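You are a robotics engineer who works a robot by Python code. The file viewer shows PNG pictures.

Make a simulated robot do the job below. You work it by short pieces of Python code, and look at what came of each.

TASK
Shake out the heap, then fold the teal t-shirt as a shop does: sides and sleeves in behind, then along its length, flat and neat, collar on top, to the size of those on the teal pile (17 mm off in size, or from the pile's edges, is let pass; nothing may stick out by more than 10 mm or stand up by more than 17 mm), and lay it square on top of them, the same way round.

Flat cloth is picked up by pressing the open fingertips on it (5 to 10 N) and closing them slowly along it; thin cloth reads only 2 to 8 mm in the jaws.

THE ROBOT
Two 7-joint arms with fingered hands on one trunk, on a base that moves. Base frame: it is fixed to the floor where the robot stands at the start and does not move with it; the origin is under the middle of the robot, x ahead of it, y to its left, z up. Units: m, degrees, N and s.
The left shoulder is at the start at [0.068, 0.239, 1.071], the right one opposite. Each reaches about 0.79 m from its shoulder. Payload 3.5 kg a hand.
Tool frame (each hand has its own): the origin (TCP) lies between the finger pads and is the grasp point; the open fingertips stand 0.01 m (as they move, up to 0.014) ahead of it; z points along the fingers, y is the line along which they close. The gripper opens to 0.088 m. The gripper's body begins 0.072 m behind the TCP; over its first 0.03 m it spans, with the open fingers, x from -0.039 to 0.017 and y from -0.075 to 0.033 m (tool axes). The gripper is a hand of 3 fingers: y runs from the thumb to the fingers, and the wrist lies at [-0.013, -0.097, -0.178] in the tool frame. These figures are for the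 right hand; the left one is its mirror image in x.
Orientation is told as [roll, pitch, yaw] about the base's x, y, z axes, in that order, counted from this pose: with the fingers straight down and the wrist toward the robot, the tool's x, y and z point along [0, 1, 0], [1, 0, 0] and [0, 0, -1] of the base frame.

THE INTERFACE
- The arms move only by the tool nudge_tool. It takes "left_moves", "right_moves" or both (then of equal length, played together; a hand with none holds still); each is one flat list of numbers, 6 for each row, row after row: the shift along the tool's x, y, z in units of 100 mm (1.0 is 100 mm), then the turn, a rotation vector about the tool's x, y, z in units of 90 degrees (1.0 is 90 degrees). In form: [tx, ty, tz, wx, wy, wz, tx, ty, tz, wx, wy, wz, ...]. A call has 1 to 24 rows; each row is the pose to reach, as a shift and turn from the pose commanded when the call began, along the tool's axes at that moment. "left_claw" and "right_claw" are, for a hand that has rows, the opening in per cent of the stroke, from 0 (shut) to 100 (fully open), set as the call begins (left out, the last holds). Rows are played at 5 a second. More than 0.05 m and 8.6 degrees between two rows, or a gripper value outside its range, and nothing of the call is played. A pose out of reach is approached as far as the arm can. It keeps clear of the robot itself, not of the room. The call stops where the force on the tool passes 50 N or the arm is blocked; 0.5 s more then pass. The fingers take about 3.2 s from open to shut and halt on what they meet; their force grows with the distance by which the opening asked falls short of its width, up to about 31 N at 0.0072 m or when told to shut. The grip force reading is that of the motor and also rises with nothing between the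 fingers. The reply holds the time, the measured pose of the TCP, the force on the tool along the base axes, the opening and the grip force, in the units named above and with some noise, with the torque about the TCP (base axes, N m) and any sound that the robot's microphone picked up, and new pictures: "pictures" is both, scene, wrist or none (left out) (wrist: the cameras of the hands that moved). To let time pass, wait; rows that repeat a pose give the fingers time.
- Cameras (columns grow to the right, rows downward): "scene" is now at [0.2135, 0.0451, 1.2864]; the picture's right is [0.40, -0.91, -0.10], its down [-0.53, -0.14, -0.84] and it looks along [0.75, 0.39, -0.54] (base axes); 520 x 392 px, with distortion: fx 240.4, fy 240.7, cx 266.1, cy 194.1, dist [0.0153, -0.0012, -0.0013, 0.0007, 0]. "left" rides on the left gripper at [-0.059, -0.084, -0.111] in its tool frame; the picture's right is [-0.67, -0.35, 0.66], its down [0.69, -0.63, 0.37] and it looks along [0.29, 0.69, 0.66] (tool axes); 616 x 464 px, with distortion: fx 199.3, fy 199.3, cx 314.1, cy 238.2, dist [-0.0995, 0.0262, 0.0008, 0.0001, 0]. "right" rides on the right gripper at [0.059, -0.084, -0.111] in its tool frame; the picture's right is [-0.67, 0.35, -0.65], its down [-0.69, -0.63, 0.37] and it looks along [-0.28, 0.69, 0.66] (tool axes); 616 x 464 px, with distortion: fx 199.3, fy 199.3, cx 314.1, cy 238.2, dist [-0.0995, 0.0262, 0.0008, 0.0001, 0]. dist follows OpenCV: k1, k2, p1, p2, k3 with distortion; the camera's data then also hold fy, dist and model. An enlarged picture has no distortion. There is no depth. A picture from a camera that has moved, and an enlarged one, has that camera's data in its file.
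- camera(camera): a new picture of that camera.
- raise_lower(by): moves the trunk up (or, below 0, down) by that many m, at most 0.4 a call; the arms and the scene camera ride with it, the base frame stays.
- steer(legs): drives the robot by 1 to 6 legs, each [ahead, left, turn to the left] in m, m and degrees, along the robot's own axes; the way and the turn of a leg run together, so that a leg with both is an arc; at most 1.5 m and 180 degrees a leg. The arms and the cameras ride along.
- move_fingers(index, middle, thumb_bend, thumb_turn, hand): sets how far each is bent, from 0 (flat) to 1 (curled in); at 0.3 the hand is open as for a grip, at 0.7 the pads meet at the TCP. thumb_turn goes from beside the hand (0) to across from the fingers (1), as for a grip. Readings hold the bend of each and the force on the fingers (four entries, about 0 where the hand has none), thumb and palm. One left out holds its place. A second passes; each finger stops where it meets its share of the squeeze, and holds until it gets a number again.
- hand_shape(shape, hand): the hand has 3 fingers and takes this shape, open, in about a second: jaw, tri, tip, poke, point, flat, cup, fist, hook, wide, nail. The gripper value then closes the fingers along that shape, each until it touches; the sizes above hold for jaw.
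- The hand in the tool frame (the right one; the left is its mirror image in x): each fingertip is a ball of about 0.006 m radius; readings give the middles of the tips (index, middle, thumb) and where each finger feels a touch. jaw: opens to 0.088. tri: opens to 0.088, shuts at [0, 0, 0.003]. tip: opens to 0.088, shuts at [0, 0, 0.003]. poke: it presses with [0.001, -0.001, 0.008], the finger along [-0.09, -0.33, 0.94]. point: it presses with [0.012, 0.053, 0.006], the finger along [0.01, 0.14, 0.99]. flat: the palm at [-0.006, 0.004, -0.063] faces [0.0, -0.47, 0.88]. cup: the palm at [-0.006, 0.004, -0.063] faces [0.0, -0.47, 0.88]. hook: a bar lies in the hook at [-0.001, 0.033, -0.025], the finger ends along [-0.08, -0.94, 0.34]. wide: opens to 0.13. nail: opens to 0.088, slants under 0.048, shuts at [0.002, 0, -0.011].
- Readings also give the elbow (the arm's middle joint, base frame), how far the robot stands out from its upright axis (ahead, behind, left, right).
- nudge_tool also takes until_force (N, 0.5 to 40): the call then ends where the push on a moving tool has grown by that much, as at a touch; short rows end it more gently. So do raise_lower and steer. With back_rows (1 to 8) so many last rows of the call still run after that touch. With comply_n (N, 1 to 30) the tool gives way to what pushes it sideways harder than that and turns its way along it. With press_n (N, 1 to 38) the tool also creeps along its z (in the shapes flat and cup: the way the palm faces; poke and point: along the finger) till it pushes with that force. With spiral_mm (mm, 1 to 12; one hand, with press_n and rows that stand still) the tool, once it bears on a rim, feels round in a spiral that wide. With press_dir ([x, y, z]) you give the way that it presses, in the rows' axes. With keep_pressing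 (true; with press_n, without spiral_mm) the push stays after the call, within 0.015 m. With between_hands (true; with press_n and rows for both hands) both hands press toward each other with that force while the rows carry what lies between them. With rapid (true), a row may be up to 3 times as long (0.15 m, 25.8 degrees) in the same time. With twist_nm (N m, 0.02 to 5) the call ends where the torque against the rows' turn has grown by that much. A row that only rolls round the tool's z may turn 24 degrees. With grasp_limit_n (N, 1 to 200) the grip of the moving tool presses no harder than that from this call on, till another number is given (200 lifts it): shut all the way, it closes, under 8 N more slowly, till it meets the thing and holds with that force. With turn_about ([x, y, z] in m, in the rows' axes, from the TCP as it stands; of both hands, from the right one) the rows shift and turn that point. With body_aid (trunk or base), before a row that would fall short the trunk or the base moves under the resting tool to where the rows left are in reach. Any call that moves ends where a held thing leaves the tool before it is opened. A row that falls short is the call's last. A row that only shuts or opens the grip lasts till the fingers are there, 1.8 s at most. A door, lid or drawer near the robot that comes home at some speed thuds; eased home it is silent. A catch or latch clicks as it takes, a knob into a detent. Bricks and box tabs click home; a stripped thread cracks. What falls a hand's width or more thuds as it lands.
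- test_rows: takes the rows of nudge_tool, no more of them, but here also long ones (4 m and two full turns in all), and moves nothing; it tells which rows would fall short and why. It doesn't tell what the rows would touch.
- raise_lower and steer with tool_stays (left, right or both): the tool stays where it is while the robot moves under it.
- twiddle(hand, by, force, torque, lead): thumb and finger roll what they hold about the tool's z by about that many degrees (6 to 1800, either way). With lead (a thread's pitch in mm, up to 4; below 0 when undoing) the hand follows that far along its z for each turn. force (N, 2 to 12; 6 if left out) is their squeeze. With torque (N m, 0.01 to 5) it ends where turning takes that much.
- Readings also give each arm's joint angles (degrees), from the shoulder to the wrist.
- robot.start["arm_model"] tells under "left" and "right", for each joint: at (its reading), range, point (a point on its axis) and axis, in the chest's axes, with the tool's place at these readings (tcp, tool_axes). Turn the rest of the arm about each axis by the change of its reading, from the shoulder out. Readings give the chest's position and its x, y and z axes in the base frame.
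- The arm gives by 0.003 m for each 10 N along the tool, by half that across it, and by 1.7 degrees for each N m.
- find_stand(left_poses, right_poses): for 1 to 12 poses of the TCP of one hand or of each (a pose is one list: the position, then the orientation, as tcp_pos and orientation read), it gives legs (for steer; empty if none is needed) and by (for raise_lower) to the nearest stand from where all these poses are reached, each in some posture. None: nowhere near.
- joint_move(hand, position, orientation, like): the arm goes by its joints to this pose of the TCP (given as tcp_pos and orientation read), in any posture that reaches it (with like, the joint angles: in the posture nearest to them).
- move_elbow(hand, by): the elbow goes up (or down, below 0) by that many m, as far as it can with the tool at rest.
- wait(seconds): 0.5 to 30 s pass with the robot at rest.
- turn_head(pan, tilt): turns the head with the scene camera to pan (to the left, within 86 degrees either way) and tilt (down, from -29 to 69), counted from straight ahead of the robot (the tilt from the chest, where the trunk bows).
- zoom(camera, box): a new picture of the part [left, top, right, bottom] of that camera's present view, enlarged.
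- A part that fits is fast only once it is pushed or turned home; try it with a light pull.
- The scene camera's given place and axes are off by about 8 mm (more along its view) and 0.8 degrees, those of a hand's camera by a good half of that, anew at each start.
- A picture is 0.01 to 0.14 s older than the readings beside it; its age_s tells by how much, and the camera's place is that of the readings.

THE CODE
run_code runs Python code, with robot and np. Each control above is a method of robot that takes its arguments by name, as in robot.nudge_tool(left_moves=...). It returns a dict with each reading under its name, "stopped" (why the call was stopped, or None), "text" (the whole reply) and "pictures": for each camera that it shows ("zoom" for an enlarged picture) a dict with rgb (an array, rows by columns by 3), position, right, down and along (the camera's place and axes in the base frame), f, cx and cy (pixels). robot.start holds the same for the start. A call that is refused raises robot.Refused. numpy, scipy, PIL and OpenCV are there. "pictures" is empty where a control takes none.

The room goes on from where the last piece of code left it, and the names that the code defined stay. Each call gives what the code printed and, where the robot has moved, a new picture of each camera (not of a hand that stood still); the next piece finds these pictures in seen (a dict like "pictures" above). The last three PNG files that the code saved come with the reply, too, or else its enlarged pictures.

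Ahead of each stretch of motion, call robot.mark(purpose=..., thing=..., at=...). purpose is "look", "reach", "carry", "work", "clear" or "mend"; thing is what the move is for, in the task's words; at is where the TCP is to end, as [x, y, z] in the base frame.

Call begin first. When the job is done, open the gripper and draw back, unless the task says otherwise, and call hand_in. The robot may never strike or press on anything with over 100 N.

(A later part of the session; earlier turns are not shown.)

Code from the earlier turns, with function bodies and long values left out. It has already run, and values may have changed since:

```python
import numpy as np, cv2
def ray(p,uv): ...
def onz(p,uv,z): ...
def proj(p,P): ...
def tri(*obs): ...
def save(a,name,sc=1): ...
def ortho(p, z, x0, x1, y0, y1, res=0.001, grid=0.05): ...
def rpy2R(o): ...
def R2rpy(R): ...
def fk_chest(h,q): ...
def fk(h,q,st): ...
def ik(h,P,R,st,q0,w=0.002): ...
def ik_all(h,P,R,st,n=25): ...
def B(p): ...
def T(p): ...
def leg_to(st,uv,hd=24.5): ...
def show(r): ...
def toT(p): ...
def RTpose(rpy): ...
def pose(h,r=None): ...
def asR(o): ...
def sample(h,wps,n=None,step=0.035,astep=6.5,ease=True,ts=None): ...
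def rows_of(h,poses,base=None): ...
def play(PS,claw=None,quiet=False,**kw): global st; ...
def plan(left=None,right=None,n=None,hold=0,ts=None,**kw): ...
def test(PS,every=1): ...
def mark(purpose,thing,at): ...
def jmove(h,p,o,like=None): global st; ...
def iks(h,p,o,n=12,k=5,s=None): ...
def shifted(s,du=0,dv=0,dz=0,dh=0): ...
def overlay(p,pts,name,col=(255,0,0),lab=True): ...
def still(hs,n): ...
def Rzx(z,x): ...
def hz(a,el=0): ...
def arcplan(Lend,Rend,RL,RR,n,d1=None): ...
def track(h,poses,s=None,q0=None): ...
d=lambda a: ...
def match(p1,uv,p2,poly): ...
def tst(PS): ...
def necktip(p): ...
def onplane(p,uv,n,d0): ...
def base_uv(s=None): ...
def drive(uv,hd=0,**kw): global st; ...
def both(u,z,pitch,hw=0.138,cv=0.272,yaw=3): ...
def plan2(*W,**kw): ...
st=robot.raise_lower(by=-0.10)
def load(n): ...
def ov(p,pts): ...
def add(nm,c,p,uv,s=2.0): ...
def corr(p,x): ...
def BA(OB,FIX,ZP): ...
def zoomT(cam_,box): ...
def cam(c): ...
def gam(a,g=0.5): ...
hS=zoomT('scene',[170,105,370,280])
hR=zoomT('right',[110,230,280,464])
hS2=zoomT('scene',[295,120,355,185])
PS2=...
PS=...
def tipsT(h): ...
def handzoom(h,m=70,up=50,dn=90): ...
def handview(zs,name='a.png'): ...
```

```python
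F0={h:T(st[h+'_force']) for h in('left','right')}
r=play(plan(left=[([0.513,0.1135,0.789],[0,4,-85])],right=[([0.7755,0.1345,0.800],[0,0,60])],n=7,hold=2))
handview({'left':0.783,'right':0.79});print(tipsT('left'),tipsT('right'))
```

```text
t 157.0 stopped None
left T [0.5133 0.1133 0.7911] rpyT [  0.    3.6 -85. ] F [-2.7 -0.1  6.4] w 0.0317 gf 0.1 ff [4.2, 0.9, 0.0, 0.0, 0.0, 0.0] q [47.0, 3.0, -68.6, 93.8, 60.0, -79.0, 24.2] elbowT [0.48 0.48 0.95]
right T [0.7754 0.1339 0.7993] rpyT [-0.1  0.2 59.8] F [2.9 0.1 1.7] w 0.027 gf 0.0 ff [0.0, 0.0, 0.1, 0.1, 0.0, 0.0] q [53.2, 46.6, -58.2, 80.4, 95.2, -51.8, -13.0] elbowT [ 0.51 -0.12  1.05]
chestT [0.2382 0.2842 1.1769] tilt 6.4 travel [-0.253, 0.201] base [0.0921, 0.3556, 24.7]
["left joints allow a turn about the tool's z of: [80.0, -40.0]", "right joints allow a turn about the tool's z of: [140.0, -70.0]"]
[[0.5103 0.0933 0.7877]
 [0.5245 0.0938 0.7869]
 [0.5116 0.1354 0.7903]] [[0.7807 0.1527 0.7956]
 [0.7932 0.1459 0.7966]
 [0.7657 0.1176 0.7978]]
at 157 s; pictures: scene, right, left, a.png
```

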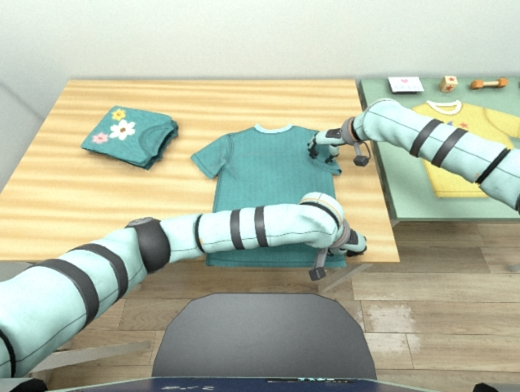

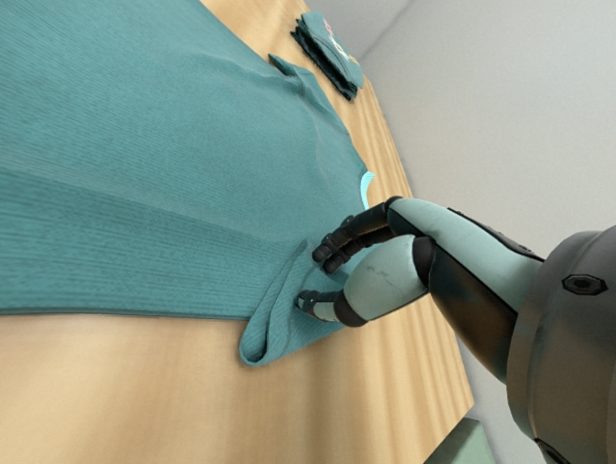

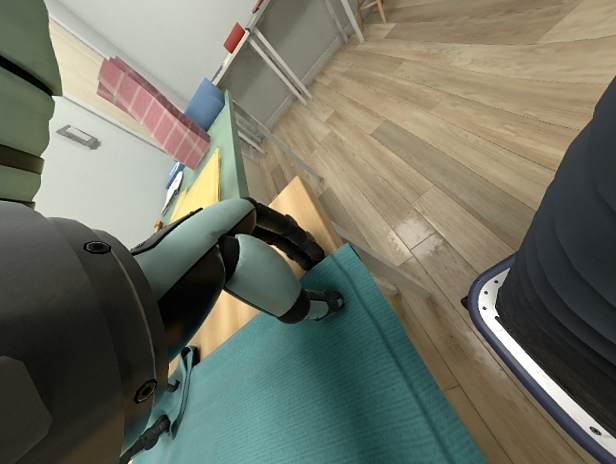

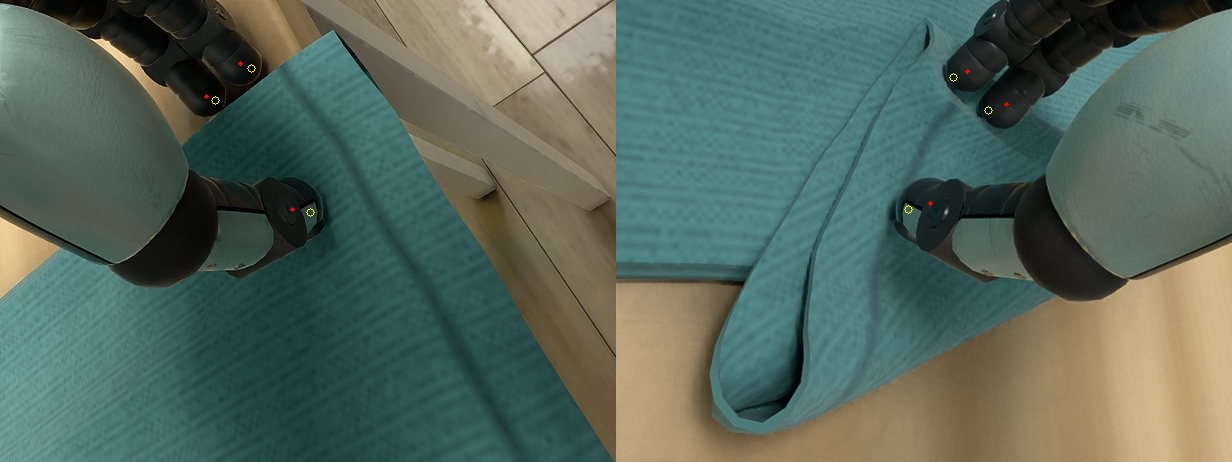

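```python
def pinch_rows(h,comp=1.0,dz=0,n=7):
    p,R=pose(h);w=st[h+'_grip_width'];y=R[:,1].copy();y[2]=0;y/=np.linalg.norm(y);k=w/0.0275/0.2
    return [(p-y*comp*(w/2-0.001)*min(i/k,1)+np.array([0,0,dz*min(i/2,1)]),R) for i in range(1,n+1)]
r=play({'left':pinch_rows('left',1.0),'right':pinch_rows('right',0.3,-0.002)},claw={'left':0,'right':0})
handview({'left':0.783,'right':0.79});print(tipsT('left'),tipsT('right'))
```

```text
t 158.9 stopped None
left T [0.5117 0.1283 0.7914] rpyT [  0.    3.7 -85. ] F [-3.1 -1.3  6.9] w 0.0 gf 0.1 ff [0.0, 1.0, 0.0, 0.1, 0.0, 0.0] q [45.5, 5.3, -68.1, 97.0, 60.2, -80.3, 24.2] elbowT [0.48 0.5  0.94]
right T [0.773  0.1308 0.798 ] rpyT [-0.1  0.2 59.8] F [2.6 1.7 1.6] w 0.0 gf 31.2 ff [0.0, 0.0, 0.0, 0.0, 0.0, 0.0] q [52.7, 47.0, -58.1, 80.7, 95.2, -51.6, -13.3] elbowT [ 0.51 -0.12  1.05]
chestT [0.2377 0.2843 1.1773] tilt 6.3 travel [-0.253, 0.201] base [0.0921, 0.3556, 24.7]
["left joints allow a turn about the tool's z of: [90.0, -50.0]", "right joints allow a turn about the tool's z of: [150.0, -70.0]"]
[[0.507  0.1234 0.7874]
 [0.5201 0.1273 0.787 ]
 [0.5099 0.1377 0.7872]] [[0.7672 0.1326 0.7958]
 [0.7783 0.1239 0.7954]
 [0.7712 0.1277 0.7963]]
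at 159 s; pictures: scene, right, left, a.png
```

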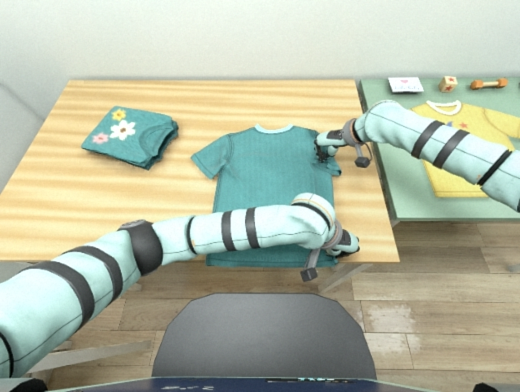

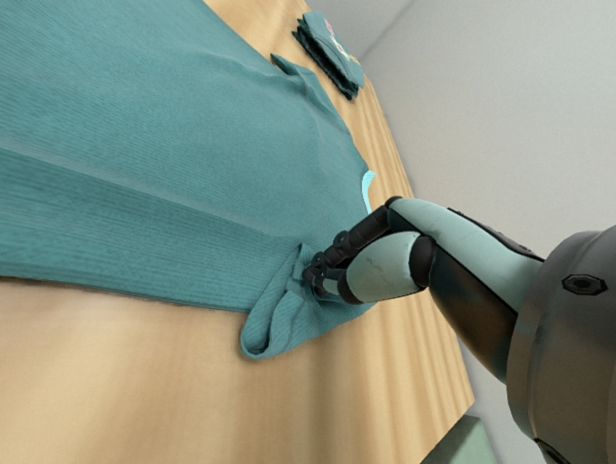

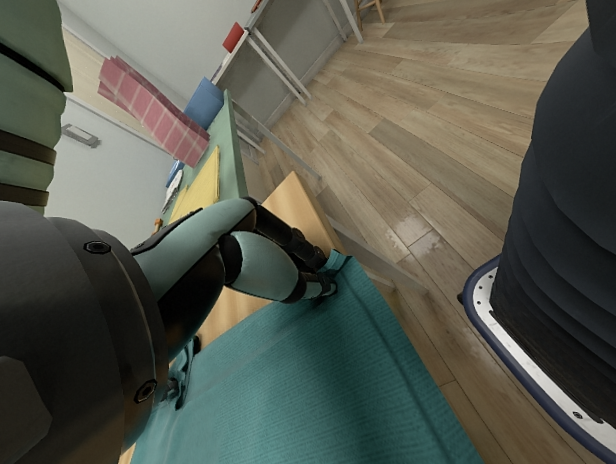

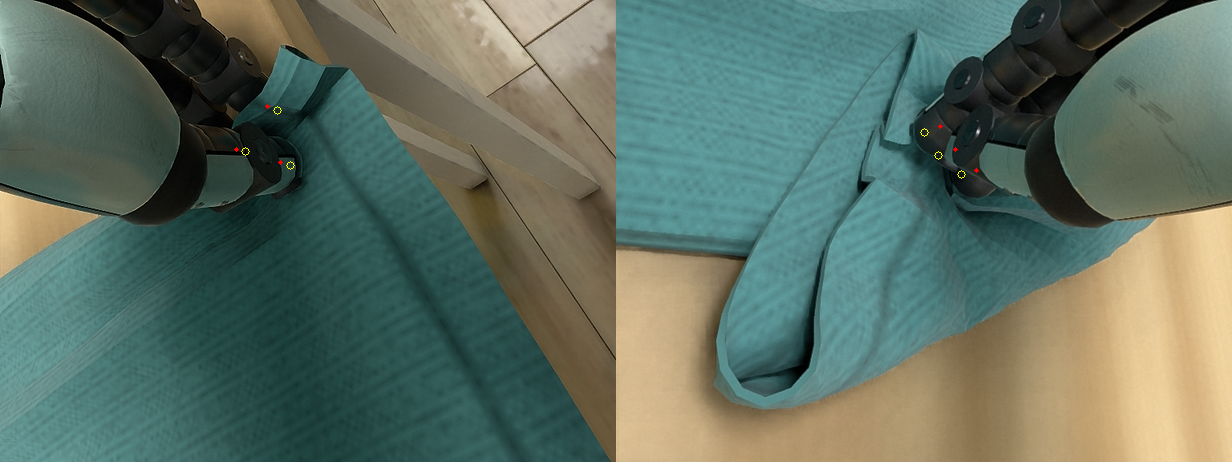

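```python
mark('work','teal t-shirt (fold right side and sleeve in)',[0.513,0.22,0.80])
r=play(plan(left=[([0.512,0.134,0.81],[0,2,-85])],right=[([0.777,0.135,0.85],[0,0,55])],n=6))
handview({'left':0.783,'right':0.79});print(tipsT('left'),tipsT('right'))
```

```text
t 161.5 stopped None
left T [0.5127 0.1343 0.8073] rpyT [ -0.1   2.5 -85.1] F [-2.2 -0.2 -0.8] w 0.0 gf 30.6 ff [0.1, 0.1, 0.0, 0.0, 0.0, 0.1] q [45.8, 7.1, -67.0, 100.7, 61.8, -81.6, 25.4] elbowT [0.48 0.51 0.95]
right T [0.7776 0.136  0.8499] rpyT [-0.2 -0.1 55.2] F [0.5 0.4 0.6] w 0.0 gf 2.7 ff [0.1, 0.0, 0.0, 0.1, 0.0, 0.0] q [56.6, 51.1, -58.0, 88.3, 92.1, -54.5, 1.1] elbowT [ 0.51 -0.13  1.07]
chestT [0.2383 0.2841 1.1773] tilt 6.4 travel [-0.253, 0.201] base [0.0921, 0.3556, 24.7]
["left joints allow a turn about the tool's z of: [100.0, -50.0]", "right joints allow a turn about the tool's z of: [130.0, -90.0]"]
[[0.5079 0.13   0.8031]
 [0.522  0.1372 0.8049]
 [0.5119 0.1401 0.8044]] [[0.771  0.1408 0.847 ]
 [0.7848 0.1297 0.8484]
 [0.7798 0.1372 0.8521]]
at 162 s; pictures: scene, right, left, a.png
```

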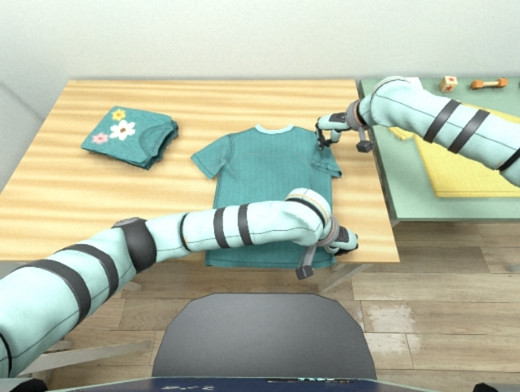

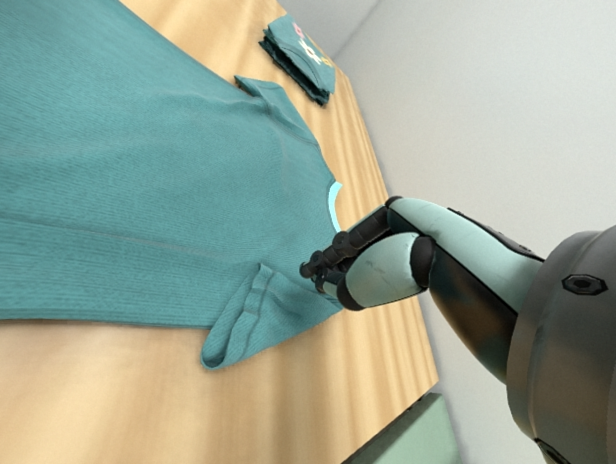

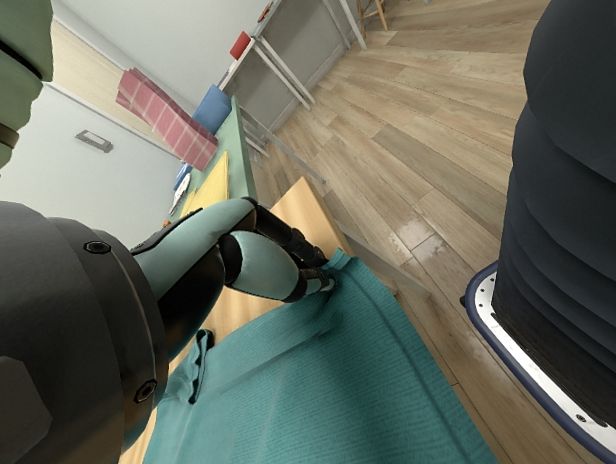

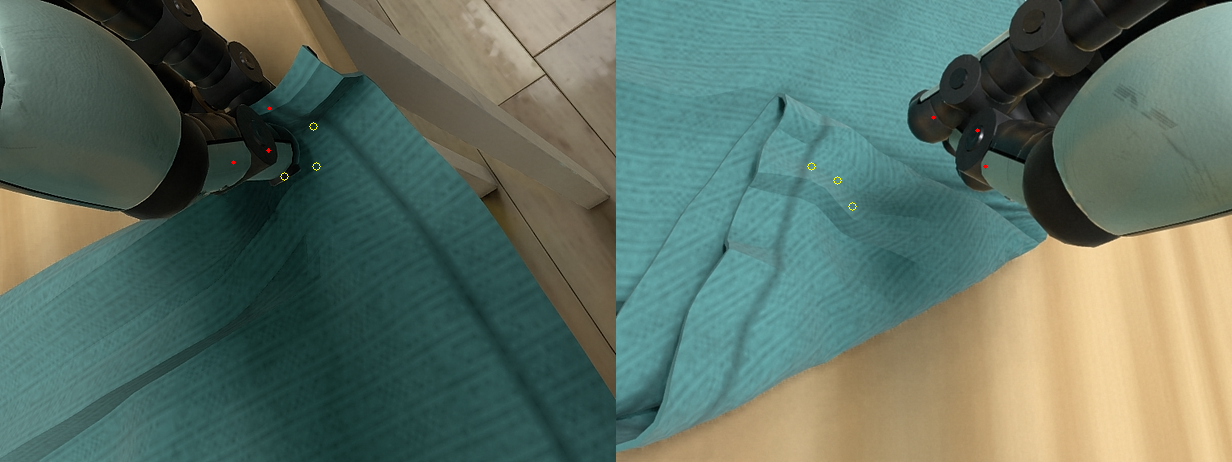

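```python
hR=zoomT('right',[180,230,350,400]);save(ortho(hR,0.795,0.70,0.88,0.04,0.22,res=0.0003,grid=0.02),'b.png')
hS2=zoomT('scene',[295,125,355,185]);save(hS2['rgb'],'c.png');save(hR['rgb'],'a.png')
```

```text
at 165 s; pictures: b.png, c.png, a.png
```

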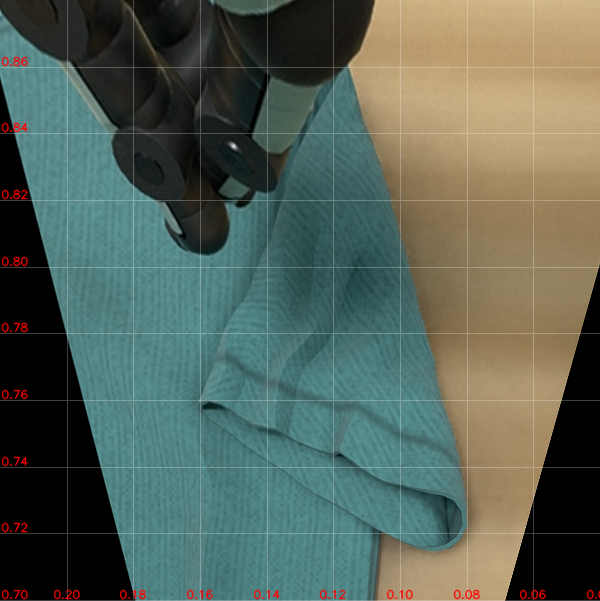

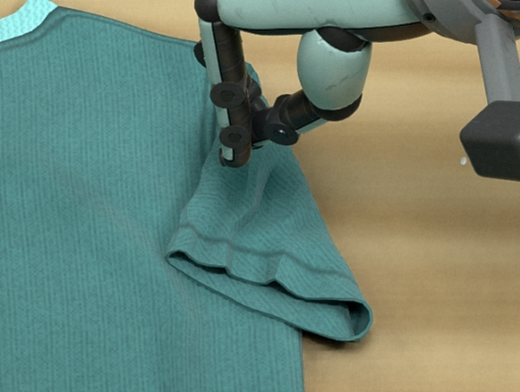

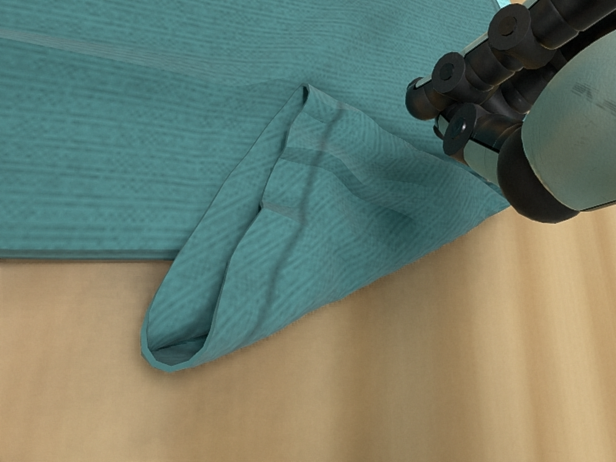

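```python
mark('mend','teal t-shirt (right sleeve)',[0.7725,0.1395,0.797])
r=play(plan(right=[([0.7725,0.1395,0.825],[0,3,64]),([0.7725,0.1395,0.7965],[0,3,65])],n=9,hold=1),claw={'right':42})
handview({'right':0.786});print(tipsT('right'))
```

```text
t 166.7 stopped None
left T [0.5128 0.1342 0.8072] rpyT [ -0.1   2.5 -85.1] F [-2.1 -0.3 -0.7] w 0.0 gf 30.7 ff [0.0, 0.0, 0.0, 0.0, 0.1, 0.0] q [45.8, 7.1, -67.0, 100.7, 61.8, -81.6, 25.4] elbowT [0.48 0.51 0.95]
right T [0.7726 0.1392 0.7962] rpyT [ 0.4  3.1 64.8] F [ 1.3 -0.2  3.5] w 0.0364 gf 0.1 ff [0.1, 0.0, 0.0, 0.1, 0.0, 0.0] q [55.0, 44.4, -58.8, 77.4, 99.1, -57.0, -17.0] elbowT [ 0.52 -0.11  1.05]
chestT [0.2384 0.2841 1.1773] tilt 6.4 travel [-0.253, 0.201] base [0.0921, 0.3556, 24.7]
["right joints allow a turn about the tool's z of: [150.0, -60.0]"]
[[0.7789 0.1636 0.792 ]
 [0.7913 0.1562 0.792 ]
 [0.7612 0.1162 0.7952]]
at 167 s; pictures: scene, right, a.png
```

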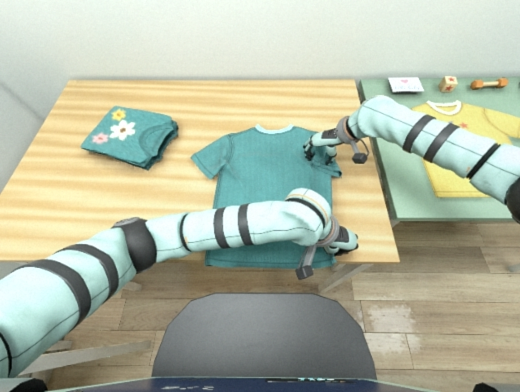

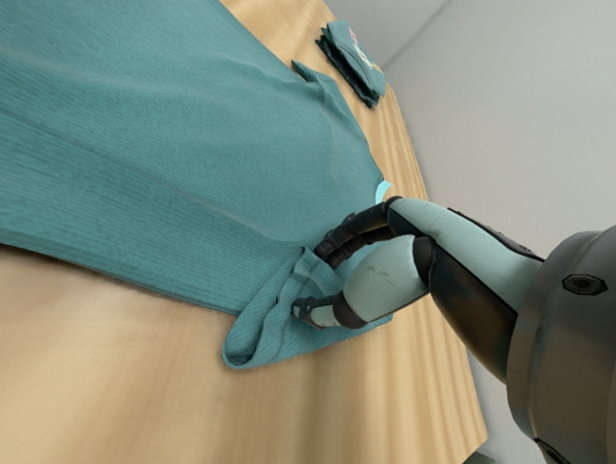

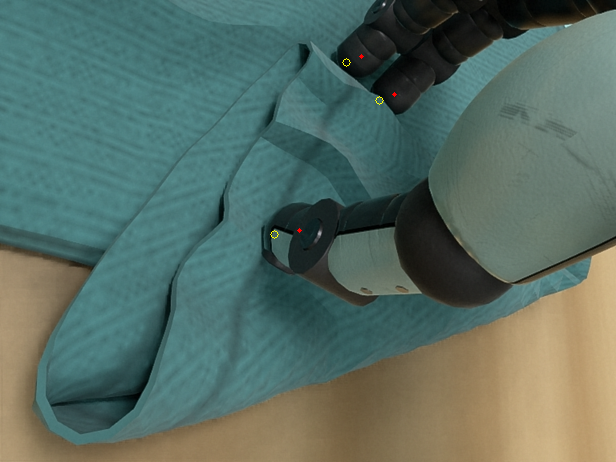

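```python
r=play({'right':pinch_rows('right',-0.5,0,n=9)},claw={'right':0},quiet=True)
handview({'right':0.786},'b.png');print(tipsT('right'),r['right_grip_force'])
p,R=pose('right')
mark('work','teal t-shirt (fold right side and sleeve in)',[0.79,0.30,0.80])
r=play(plan(right=[(p+[0.003,0.003,0.045],[0,0,58])],n=5))
handview({'right':0.786});print(tipsT('right'))
```

```text
[[0.7733 0.1527 0.7926]
 [0.7852 0.1432 0.7932]
 [0.7737 0.1425 0.794 ]] 30.9
t 170.5 stopped None
left T [0.5129 0.1343 0.8072] rpyT [ -0.1   2.5 -85.1] F [-2.2 -0.2 -0.7] w 0.0 gf 31.2 ff [0.1, 0.1, 0.0, 0.0, 0.1, 0.1] q [45.8, 7.1, -67.0, 100.7, 61.8, -81.6, 25.4] elbowT [0.48 0.51 0.95]
right T [0.779  0.1501 0.8414] rpyT [ 0.  -0.1 58. ] F [0.9 0.1 0.6] w 0.0 gf 31.2 ff [0.0, 0.1, 0.0, 0.0, 0.0, 0.0] q [56.8, 48.2, -58.0, 85.5, 93.5, -55.0, -2.8] elbowT [ 0.52 -0.12  1.07]
chestT [0.2383 0.2843 1.1773] tilt 6.4 travel [-0.253, 0.201] base [0.0921, 0.3556, 24.7]
["right joints allow a turn about the tool's z of: [140.0, -80.0]"]
[[0.7769 0.157  0.837 ]
 [0.7876 0.1468 0.8383]
 [0.7754 0.1462 0.838 ]]
at 171 s; pictures: scene, right, b.png, a.png
```

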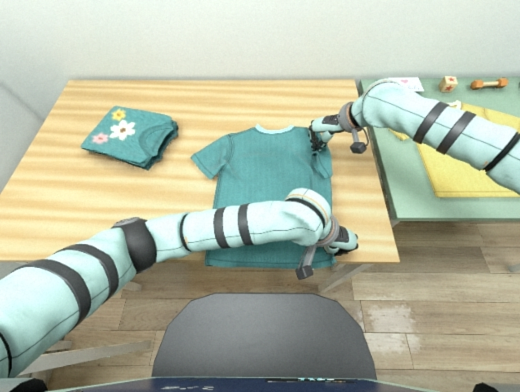

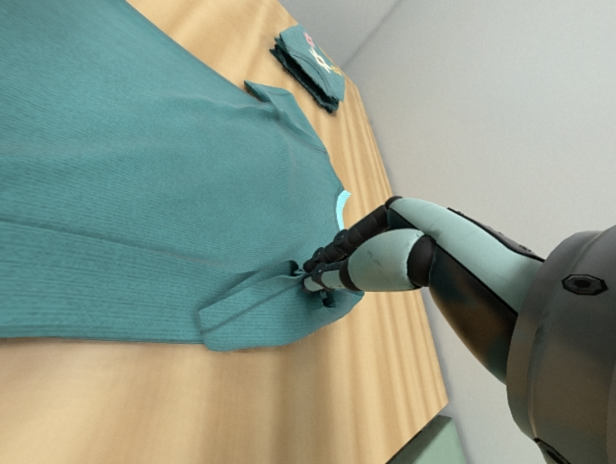

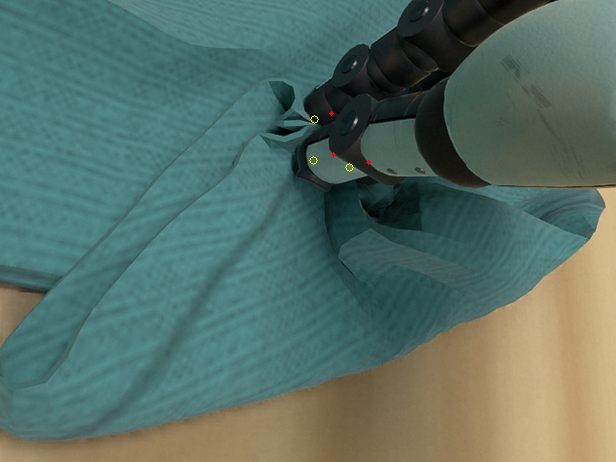

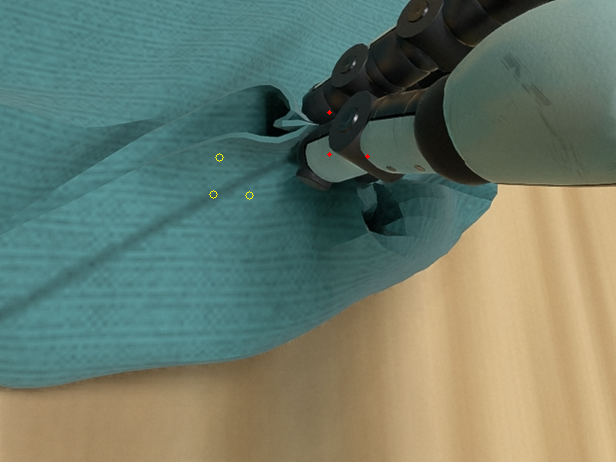

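```python
PS=plan(left=[([0.513,0.155,0.822],[0,-3,-85]),([0.513,0.190,0.822],[0,-12,-85]),([0.513,0.210,0.806],[0,-18,-85])],right=[([0.783,0.195,0.862],[0,-3,50]),([0.785,0.250,0.845],[0,-8,42]),([0.785,0.278,0.814],[0,-12,37])],n=14,ts=[0.35,0.72,1])
t_=tst(PS);print(t_)
if t_.startswith('every'): r=play(PS)
hS=zoomT('scene',[170,105,370,280]);save(ortho(hS,0.79,0.46,0.94,0.03,0.53,res=0.0005,grid=0.02),'a.png')
```

```text
every row is in reach
t 174.2 stopped None
left T [0.5125 0.2112 0.8059] rpyT [ -0.1 -18.2 -85. ] F [-0.8 -1.2 -1. ] w 0.0 gf 30.2 ff [0.0, 0.0, 0.1, 0.1, 0.1, 0.0] q [30.6, 28.5, -62.0, 115.6, 59.2, -51.2, -0.2] elbowT [0.42 0.63 0.93]
right T [0.7849 0.2784 0.8135] rpyT [ -0.2 -12.2  37.2] F [ 1.  -0.1  1.6] w 0.0 gf 30.6 ff [0.0, 0.0, 0.1, 0.1, 0.0, 0.1] q [50.9, 29.3, -57.1, 86.4, 41.9, -50.4, 45.3] elbowT [ 0.52 -0.04  1.  ]
chestT [0.2379 0.2855 1.1774] tilt 6.3 travel [-0.253, 0.201] base [0.0921, 0.3556, 24.7]
["left joints allow a turn about the tool's z of: [320.0, -60.0]", "right joints allow a turn about the tool's z of: [90.0, -20.0]"]
at 174 s; pictures: scene, right, left, a.png
```

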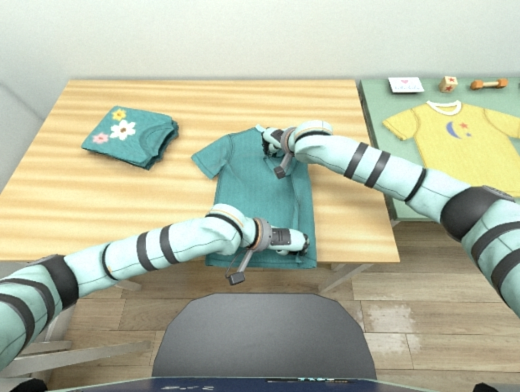

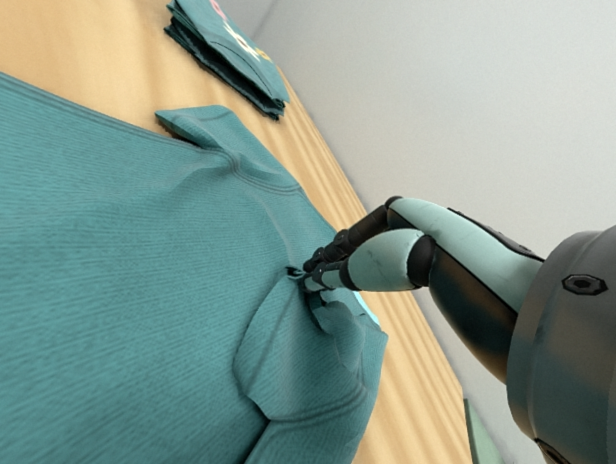

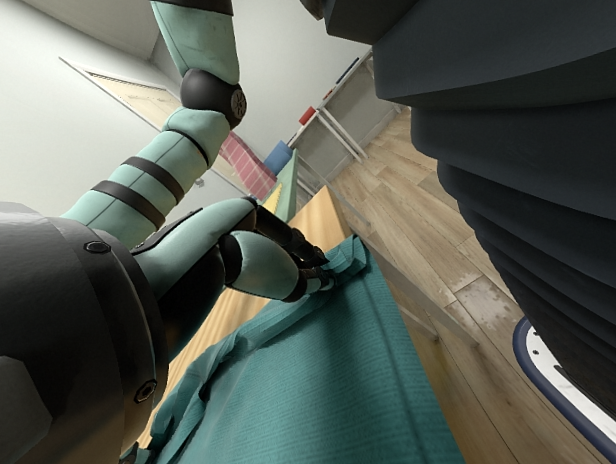

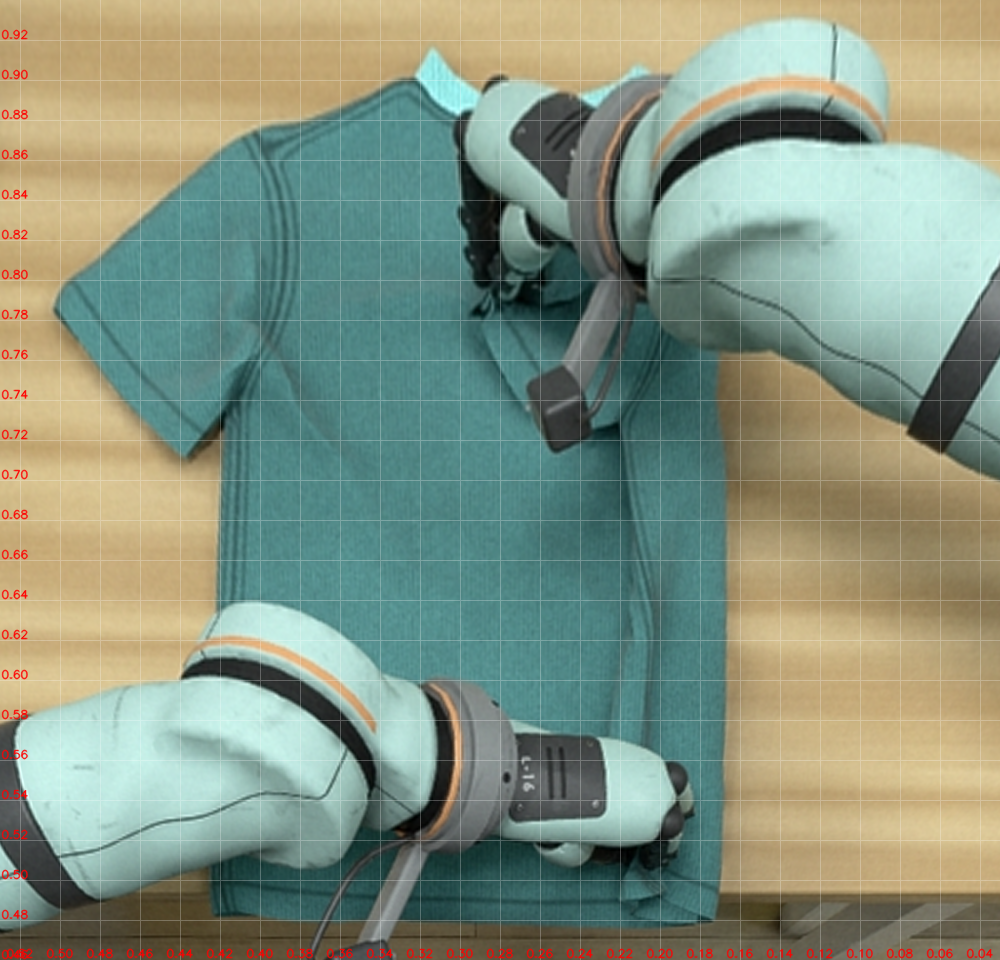

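```python
a=zoomT('left',[130,220,390,464]);save(a['rgb'],'a.png',1.5)
b=zoomT('scene',[255,140,345,275]);save(b['rgb'],'b.png',2)
c=zoomT('right',[215,240,410,464]);save(c['rgb'],'c.png',1.5)
```

```text
at 174 s; pictures: a.png, b.png, c.png
```

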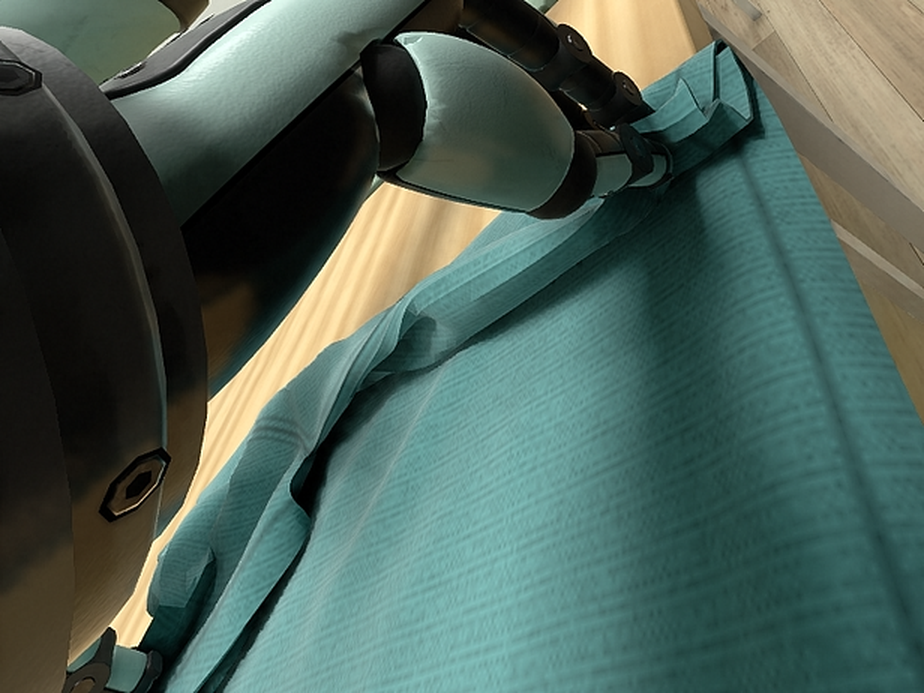

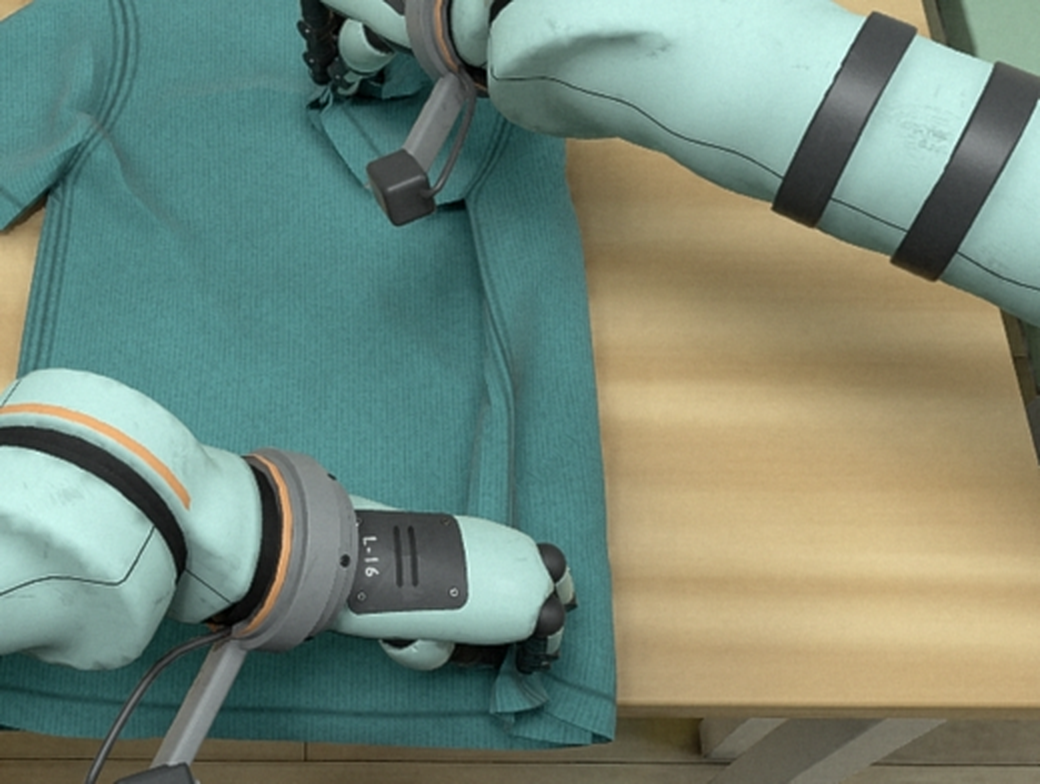

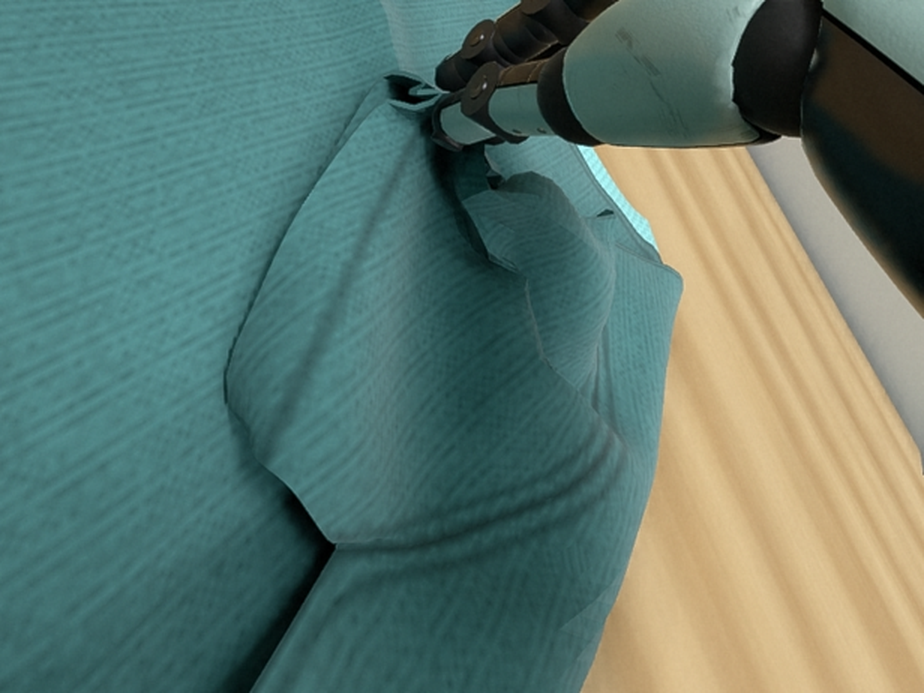

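```python
for z in(0.786,0.795): print(onz(c,np.array([(682,280),(672,340),(660,430),(640,540),(600,650),(335,545),(226,390),(610,212),(662,262)])/1.5,z))
print(c['position'])
print(tri((c,np.array((335,545))/1.5),(b,np.array((467,203))/2)))
```

```text
[[0.9081 0.1848 0.786 ]
 [0.8759 0.1766 0.786 ]
 [0.8417 0.1664 0.786 ]
 [0.8093 0.159  0.786 ]
 [0.78   0.1587 0.786 ]
 [0.729  0.2167 0.786 ]
 [0.7185 0.2483 0.786 ]
 [0.8767 0.2253 0.786 ]
 [0.8986 0.1964 0.786 ]]
[[0.8885 0.1913 0.795 ]
 [0.8589 0.1837 0.795 ]
 [0.8274 0.1743 0.795 ]
 [0.7976 0.1675 0.795 ]
 [0.7706 0.1672 0.795 ]
 [0.7237 0.2206 0.795 ]
 [0.714  0.2497 0.795 ]
 [0.8596 0.2285 0.795 ]
 [0.8797 0.2019 0.795 ]]
[0.6628 0.2653 0.8985]
(array([0.7254, 0.2193, 0.7917]), [0.00020328425220409553, 0.00020328425220406633])
at 174 s; pictures: none, as the robot has not moved
```

```python
r=play(plan(left=[([0.513,0.226,0.802],[0,-15,-85])],right=[([0.790,0.290,0.803],[0,-12,37])],n=4),quiet=True)
mark('clear','teal t-shirt',[0.55,0.30,0.90])
def open_rows(h,w,comp,n=5,dz=0.004):
    p,R=pose(h);y=R[:,1].copy();y[2]=0;y/=np.linalg.norm(y)
    return [(p-y*comp*w/2*i/n+np.array([0,0,dz*i/n]),R) for i in range(1,n+1)]
r=play({'left':open_rows('left',0.026,0.6),'right':open_rows('right',0.026,-0.6)},claw={'left':30,'right':30},quiet=True)
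PS=plan(left=[([0.515,0.245,0.85],[0,-12,-80]),([0.60,0.42,0.93],[0,-5,-55])],right=[([0.79,0.30,0.85],[0,-10,37]),([0.72,0.16,0.95],[0,-5,45])],ts=[0.3,1])
r=play(PS)
hS=zoomT('scene',[170,105,370,280]);save(ortho(hS,0.79,0.46,0.94,0.03,0.53,res=0.0005,grid=0.02),'a.png')
```

```text
t 179.4 stopped None
left T [0.6008 0.4211 0.9303] rpyT [ -0.3  -5.  -55. ] F [-2.9 -0.1 -1.3] w 0.027 gf 0.1 ff [0.0, 0.0, 0.0, 0.0, 0.1, 0.0] q [31.7, 61.6, -33.7, 136.8, 79.2, -72.7, 33.7] elbowT [0.41 0.77 1.05]
right T [0.7198 0.1597 0.9496] rpyT [-0.2 -5.3 45.2] F [1.8 2.3 1.4] w 0.027 gf 0.1 ff [0.1, 0.1, 0.1, 0.0, 0.1, 0.0] q [55.2, 60.6, -49.7, 116.3, 79.0, -64.3, 38.4] elbowT [ 0.49 -0.17  1.1 ]
chestT [0.2383 0.2857 1.1768] tilt 6.4 travel [-0.253, 0.201] base [0.0921, 0.3556, 24.7]
["left joints allow a turn about the tool's z of: [270.0, -30.0]", "right joints allow a turn about the tool's z of: [80.0, -260.0]"]
at 179 s; pictures: scene, right, left, a.png
```

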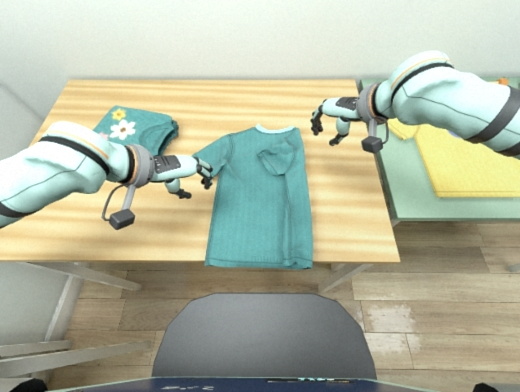

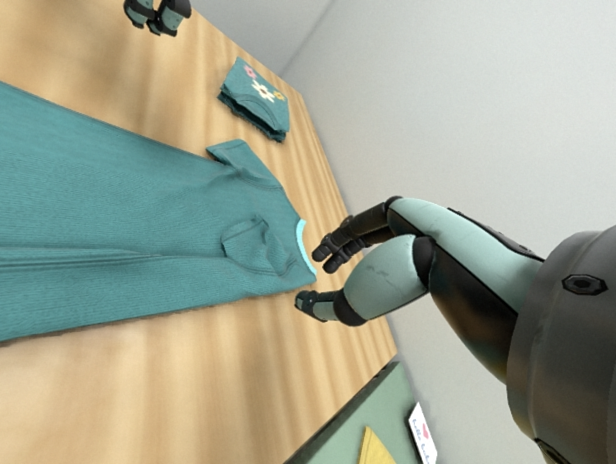

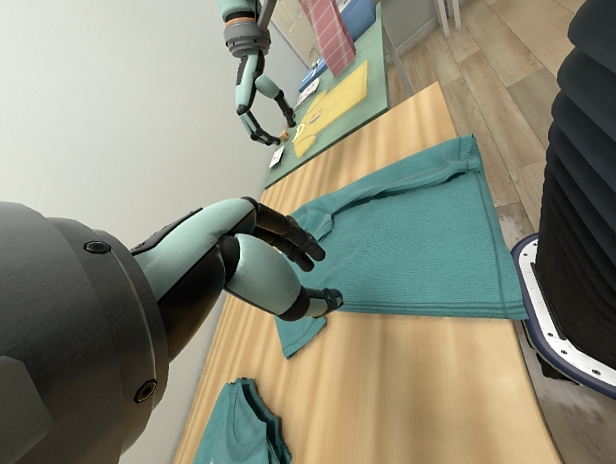

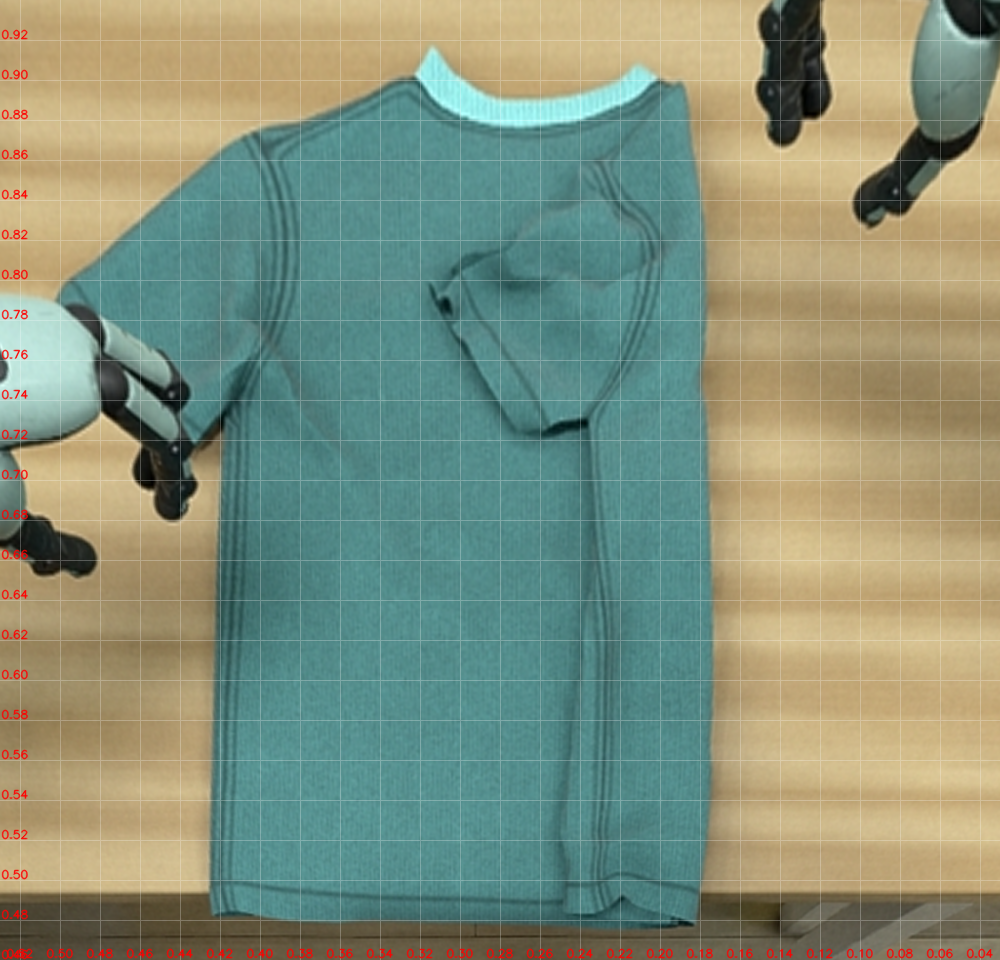

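```python
a=zoomT('right',[200,195,330,305]);save(a['rgb'],'a.png',1.5)
b=zoomT('left',[320,125,500,245]);save(b['rgb'],'b.png',1.5)
c=zoomT('right',[195,130,315,230]);save(ortho(c,0.787,0.68,0.92,0.33,0.55,res=0.0003,grid=0.02),'c.png')
```

```text
at 179 s; pictures: a.png, b.png, c.png
```

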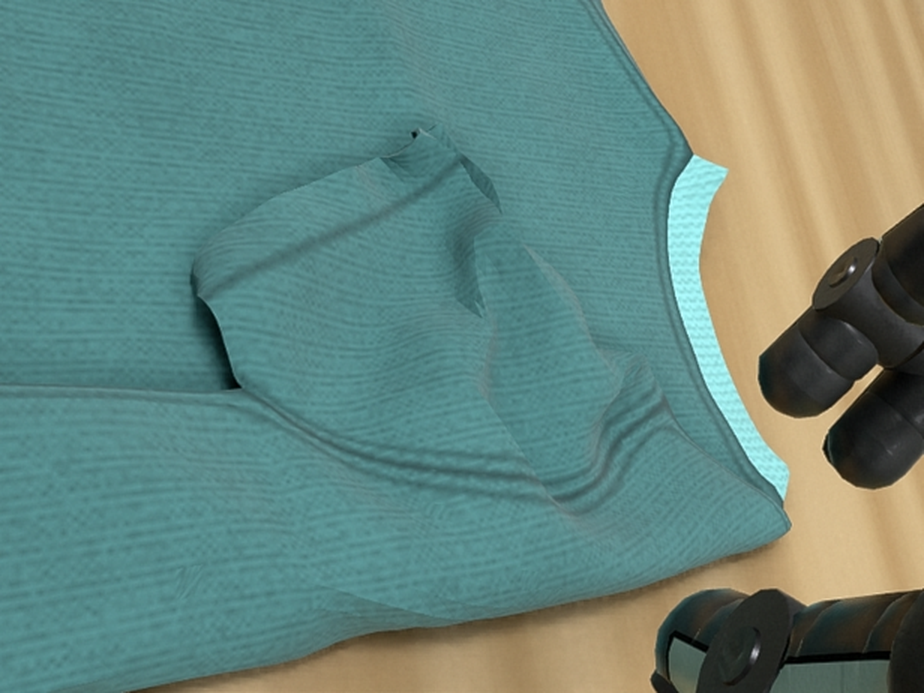

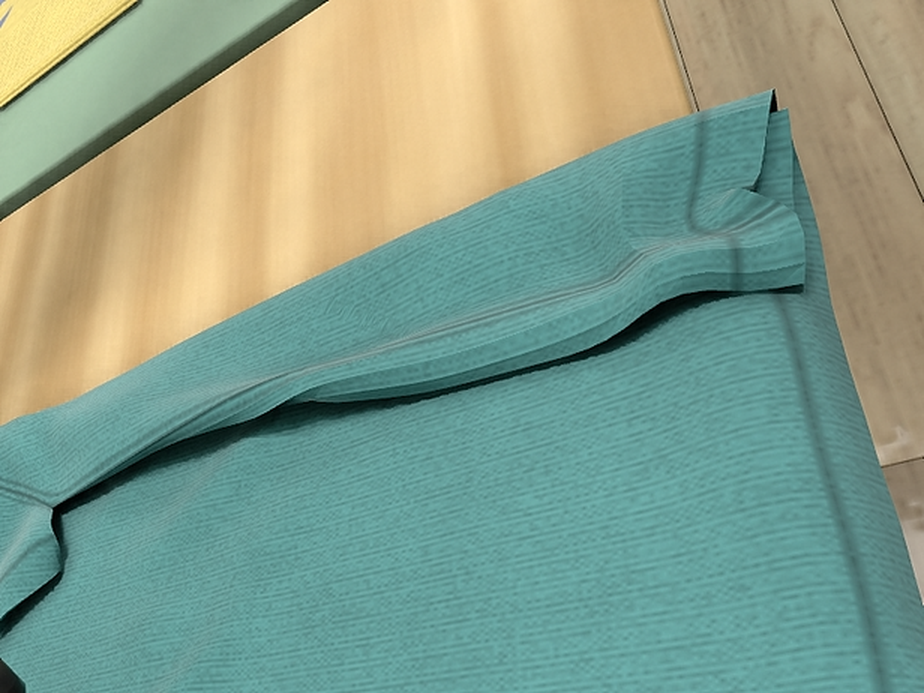

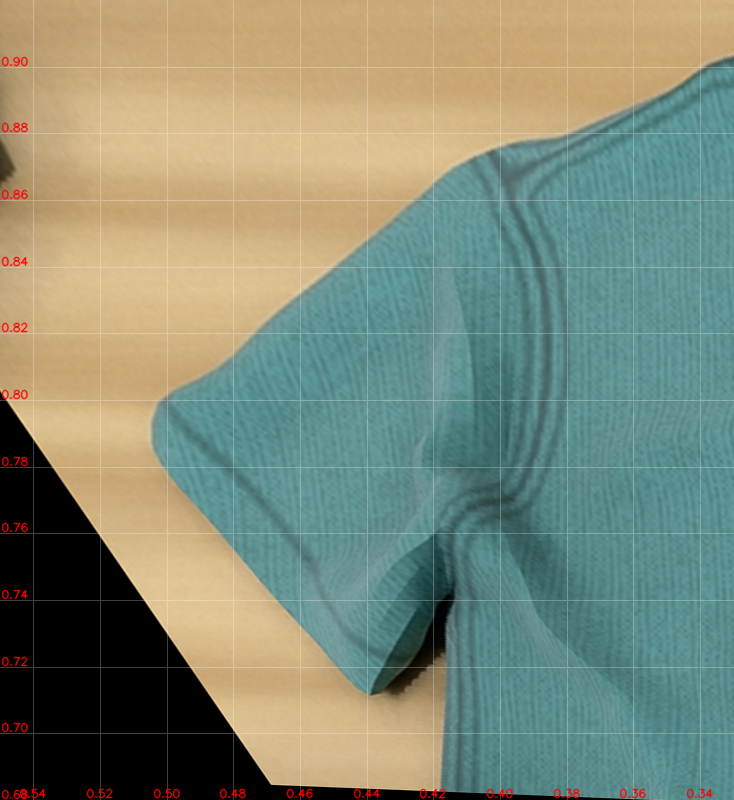

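```python
WL=[([0.72,0.48,0.89],[0,-4,-65]),([0.787,0.491,0.815],[0,-4,-70])]
WR=[([0.58,0.30,0.90],[0,0,70]),([0.513,0.4135,0.815],[0,4,85])]
PS2=plan(left=WL+[([0.787,0.491,0.79],[0,-4,-70]),([0.795,0.353,0.88],[0,0,-80]),([0.80,0.235,0.805],[0,5,-85])],right=WR+[([0.513,0.4135,0.79],[0,4,85]),([0.513,0.353,0.825],[0,-5,85]),([0.513,0.305,0.80],[0,-15,85])],ts=[0.25,0.5,0.6,0.8,1])
t_=tst(PS2);print(t_);print(track('left',PS2['left']),track('right',PS2['right']))
if t_.startswith('every'):
    mark('reach','teal t-shirt (left side and sleeve)',[0.787,0.491,0.79])
    r=play(plan(left=WL,right=WR),claw={'left':41,'right':35})
    handview({'left':0.783,'right':0.783});print(tipsT('left'),tipsT('right'))
```

```text
every row is in reach
(array([ 72.,   3., -46.,  29.,  98., -72., -41.]), np.float64(0.0), 13, array([0.56, 0.45, 1.06]), array([0.81, 0.29, 0.94])) (array([ 42.,  43., -74., 120.,  55., -39.,   9.]), np.float64(0.0), 18, array([ 0.47, -0.12,  0.99]), array([0.52, 0.21, 0.91]))
t 183.1 stopped None
left T [0.7862 0.4919 0.8152] rpyT [  0.1  -3.7 -69.9] F [-0.3  0.6  0.1] w 0.0354 gf 0.0 ff [0.0, 0.0, 0.0, 0.1, 0.0, 0.0] q [44.9, 42.4, -34.9, 71.4, 107.8, -72.7, -35.7] elbowT [0.49 0.69 1.01]
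right T [0.5131 0.4143 0.8151] rpyT [ 0.3  4.  85.1] F [ 1.3 -1.4  2.2] w 0.0303 gf 0.1 ff [0.1, 0.0, 0.0, 0.0, 0.0, 0.0] q [58.9, 15.2, -77.2, 105.7, 65.2, -72.6, 35.3] elbowT [0.54 0.04 1.  ]
chestT [0.2386 0.2869 1.1769] tilt 6.4 travel [-0.253, 0.201] base [0.0921, 0.3556, 24.7]
["left joints allow a turn about the tool's z of: [50.0, -190.0]", "right joints allow a turn about the tool's z of: [70.0, -120.0]"]
[[0.79   0.4675 0.814 ]
 [0.8034 0.4725 0.8139]
 [0.7778 0.515  0.8103]] [[0.5096 0.4359 0.8108]
 [0.5238 0.4344 0.8099]
 [0.5112 0.3922 0.8149]]
at 183 s; pictures: scene, right, left, a.png
```

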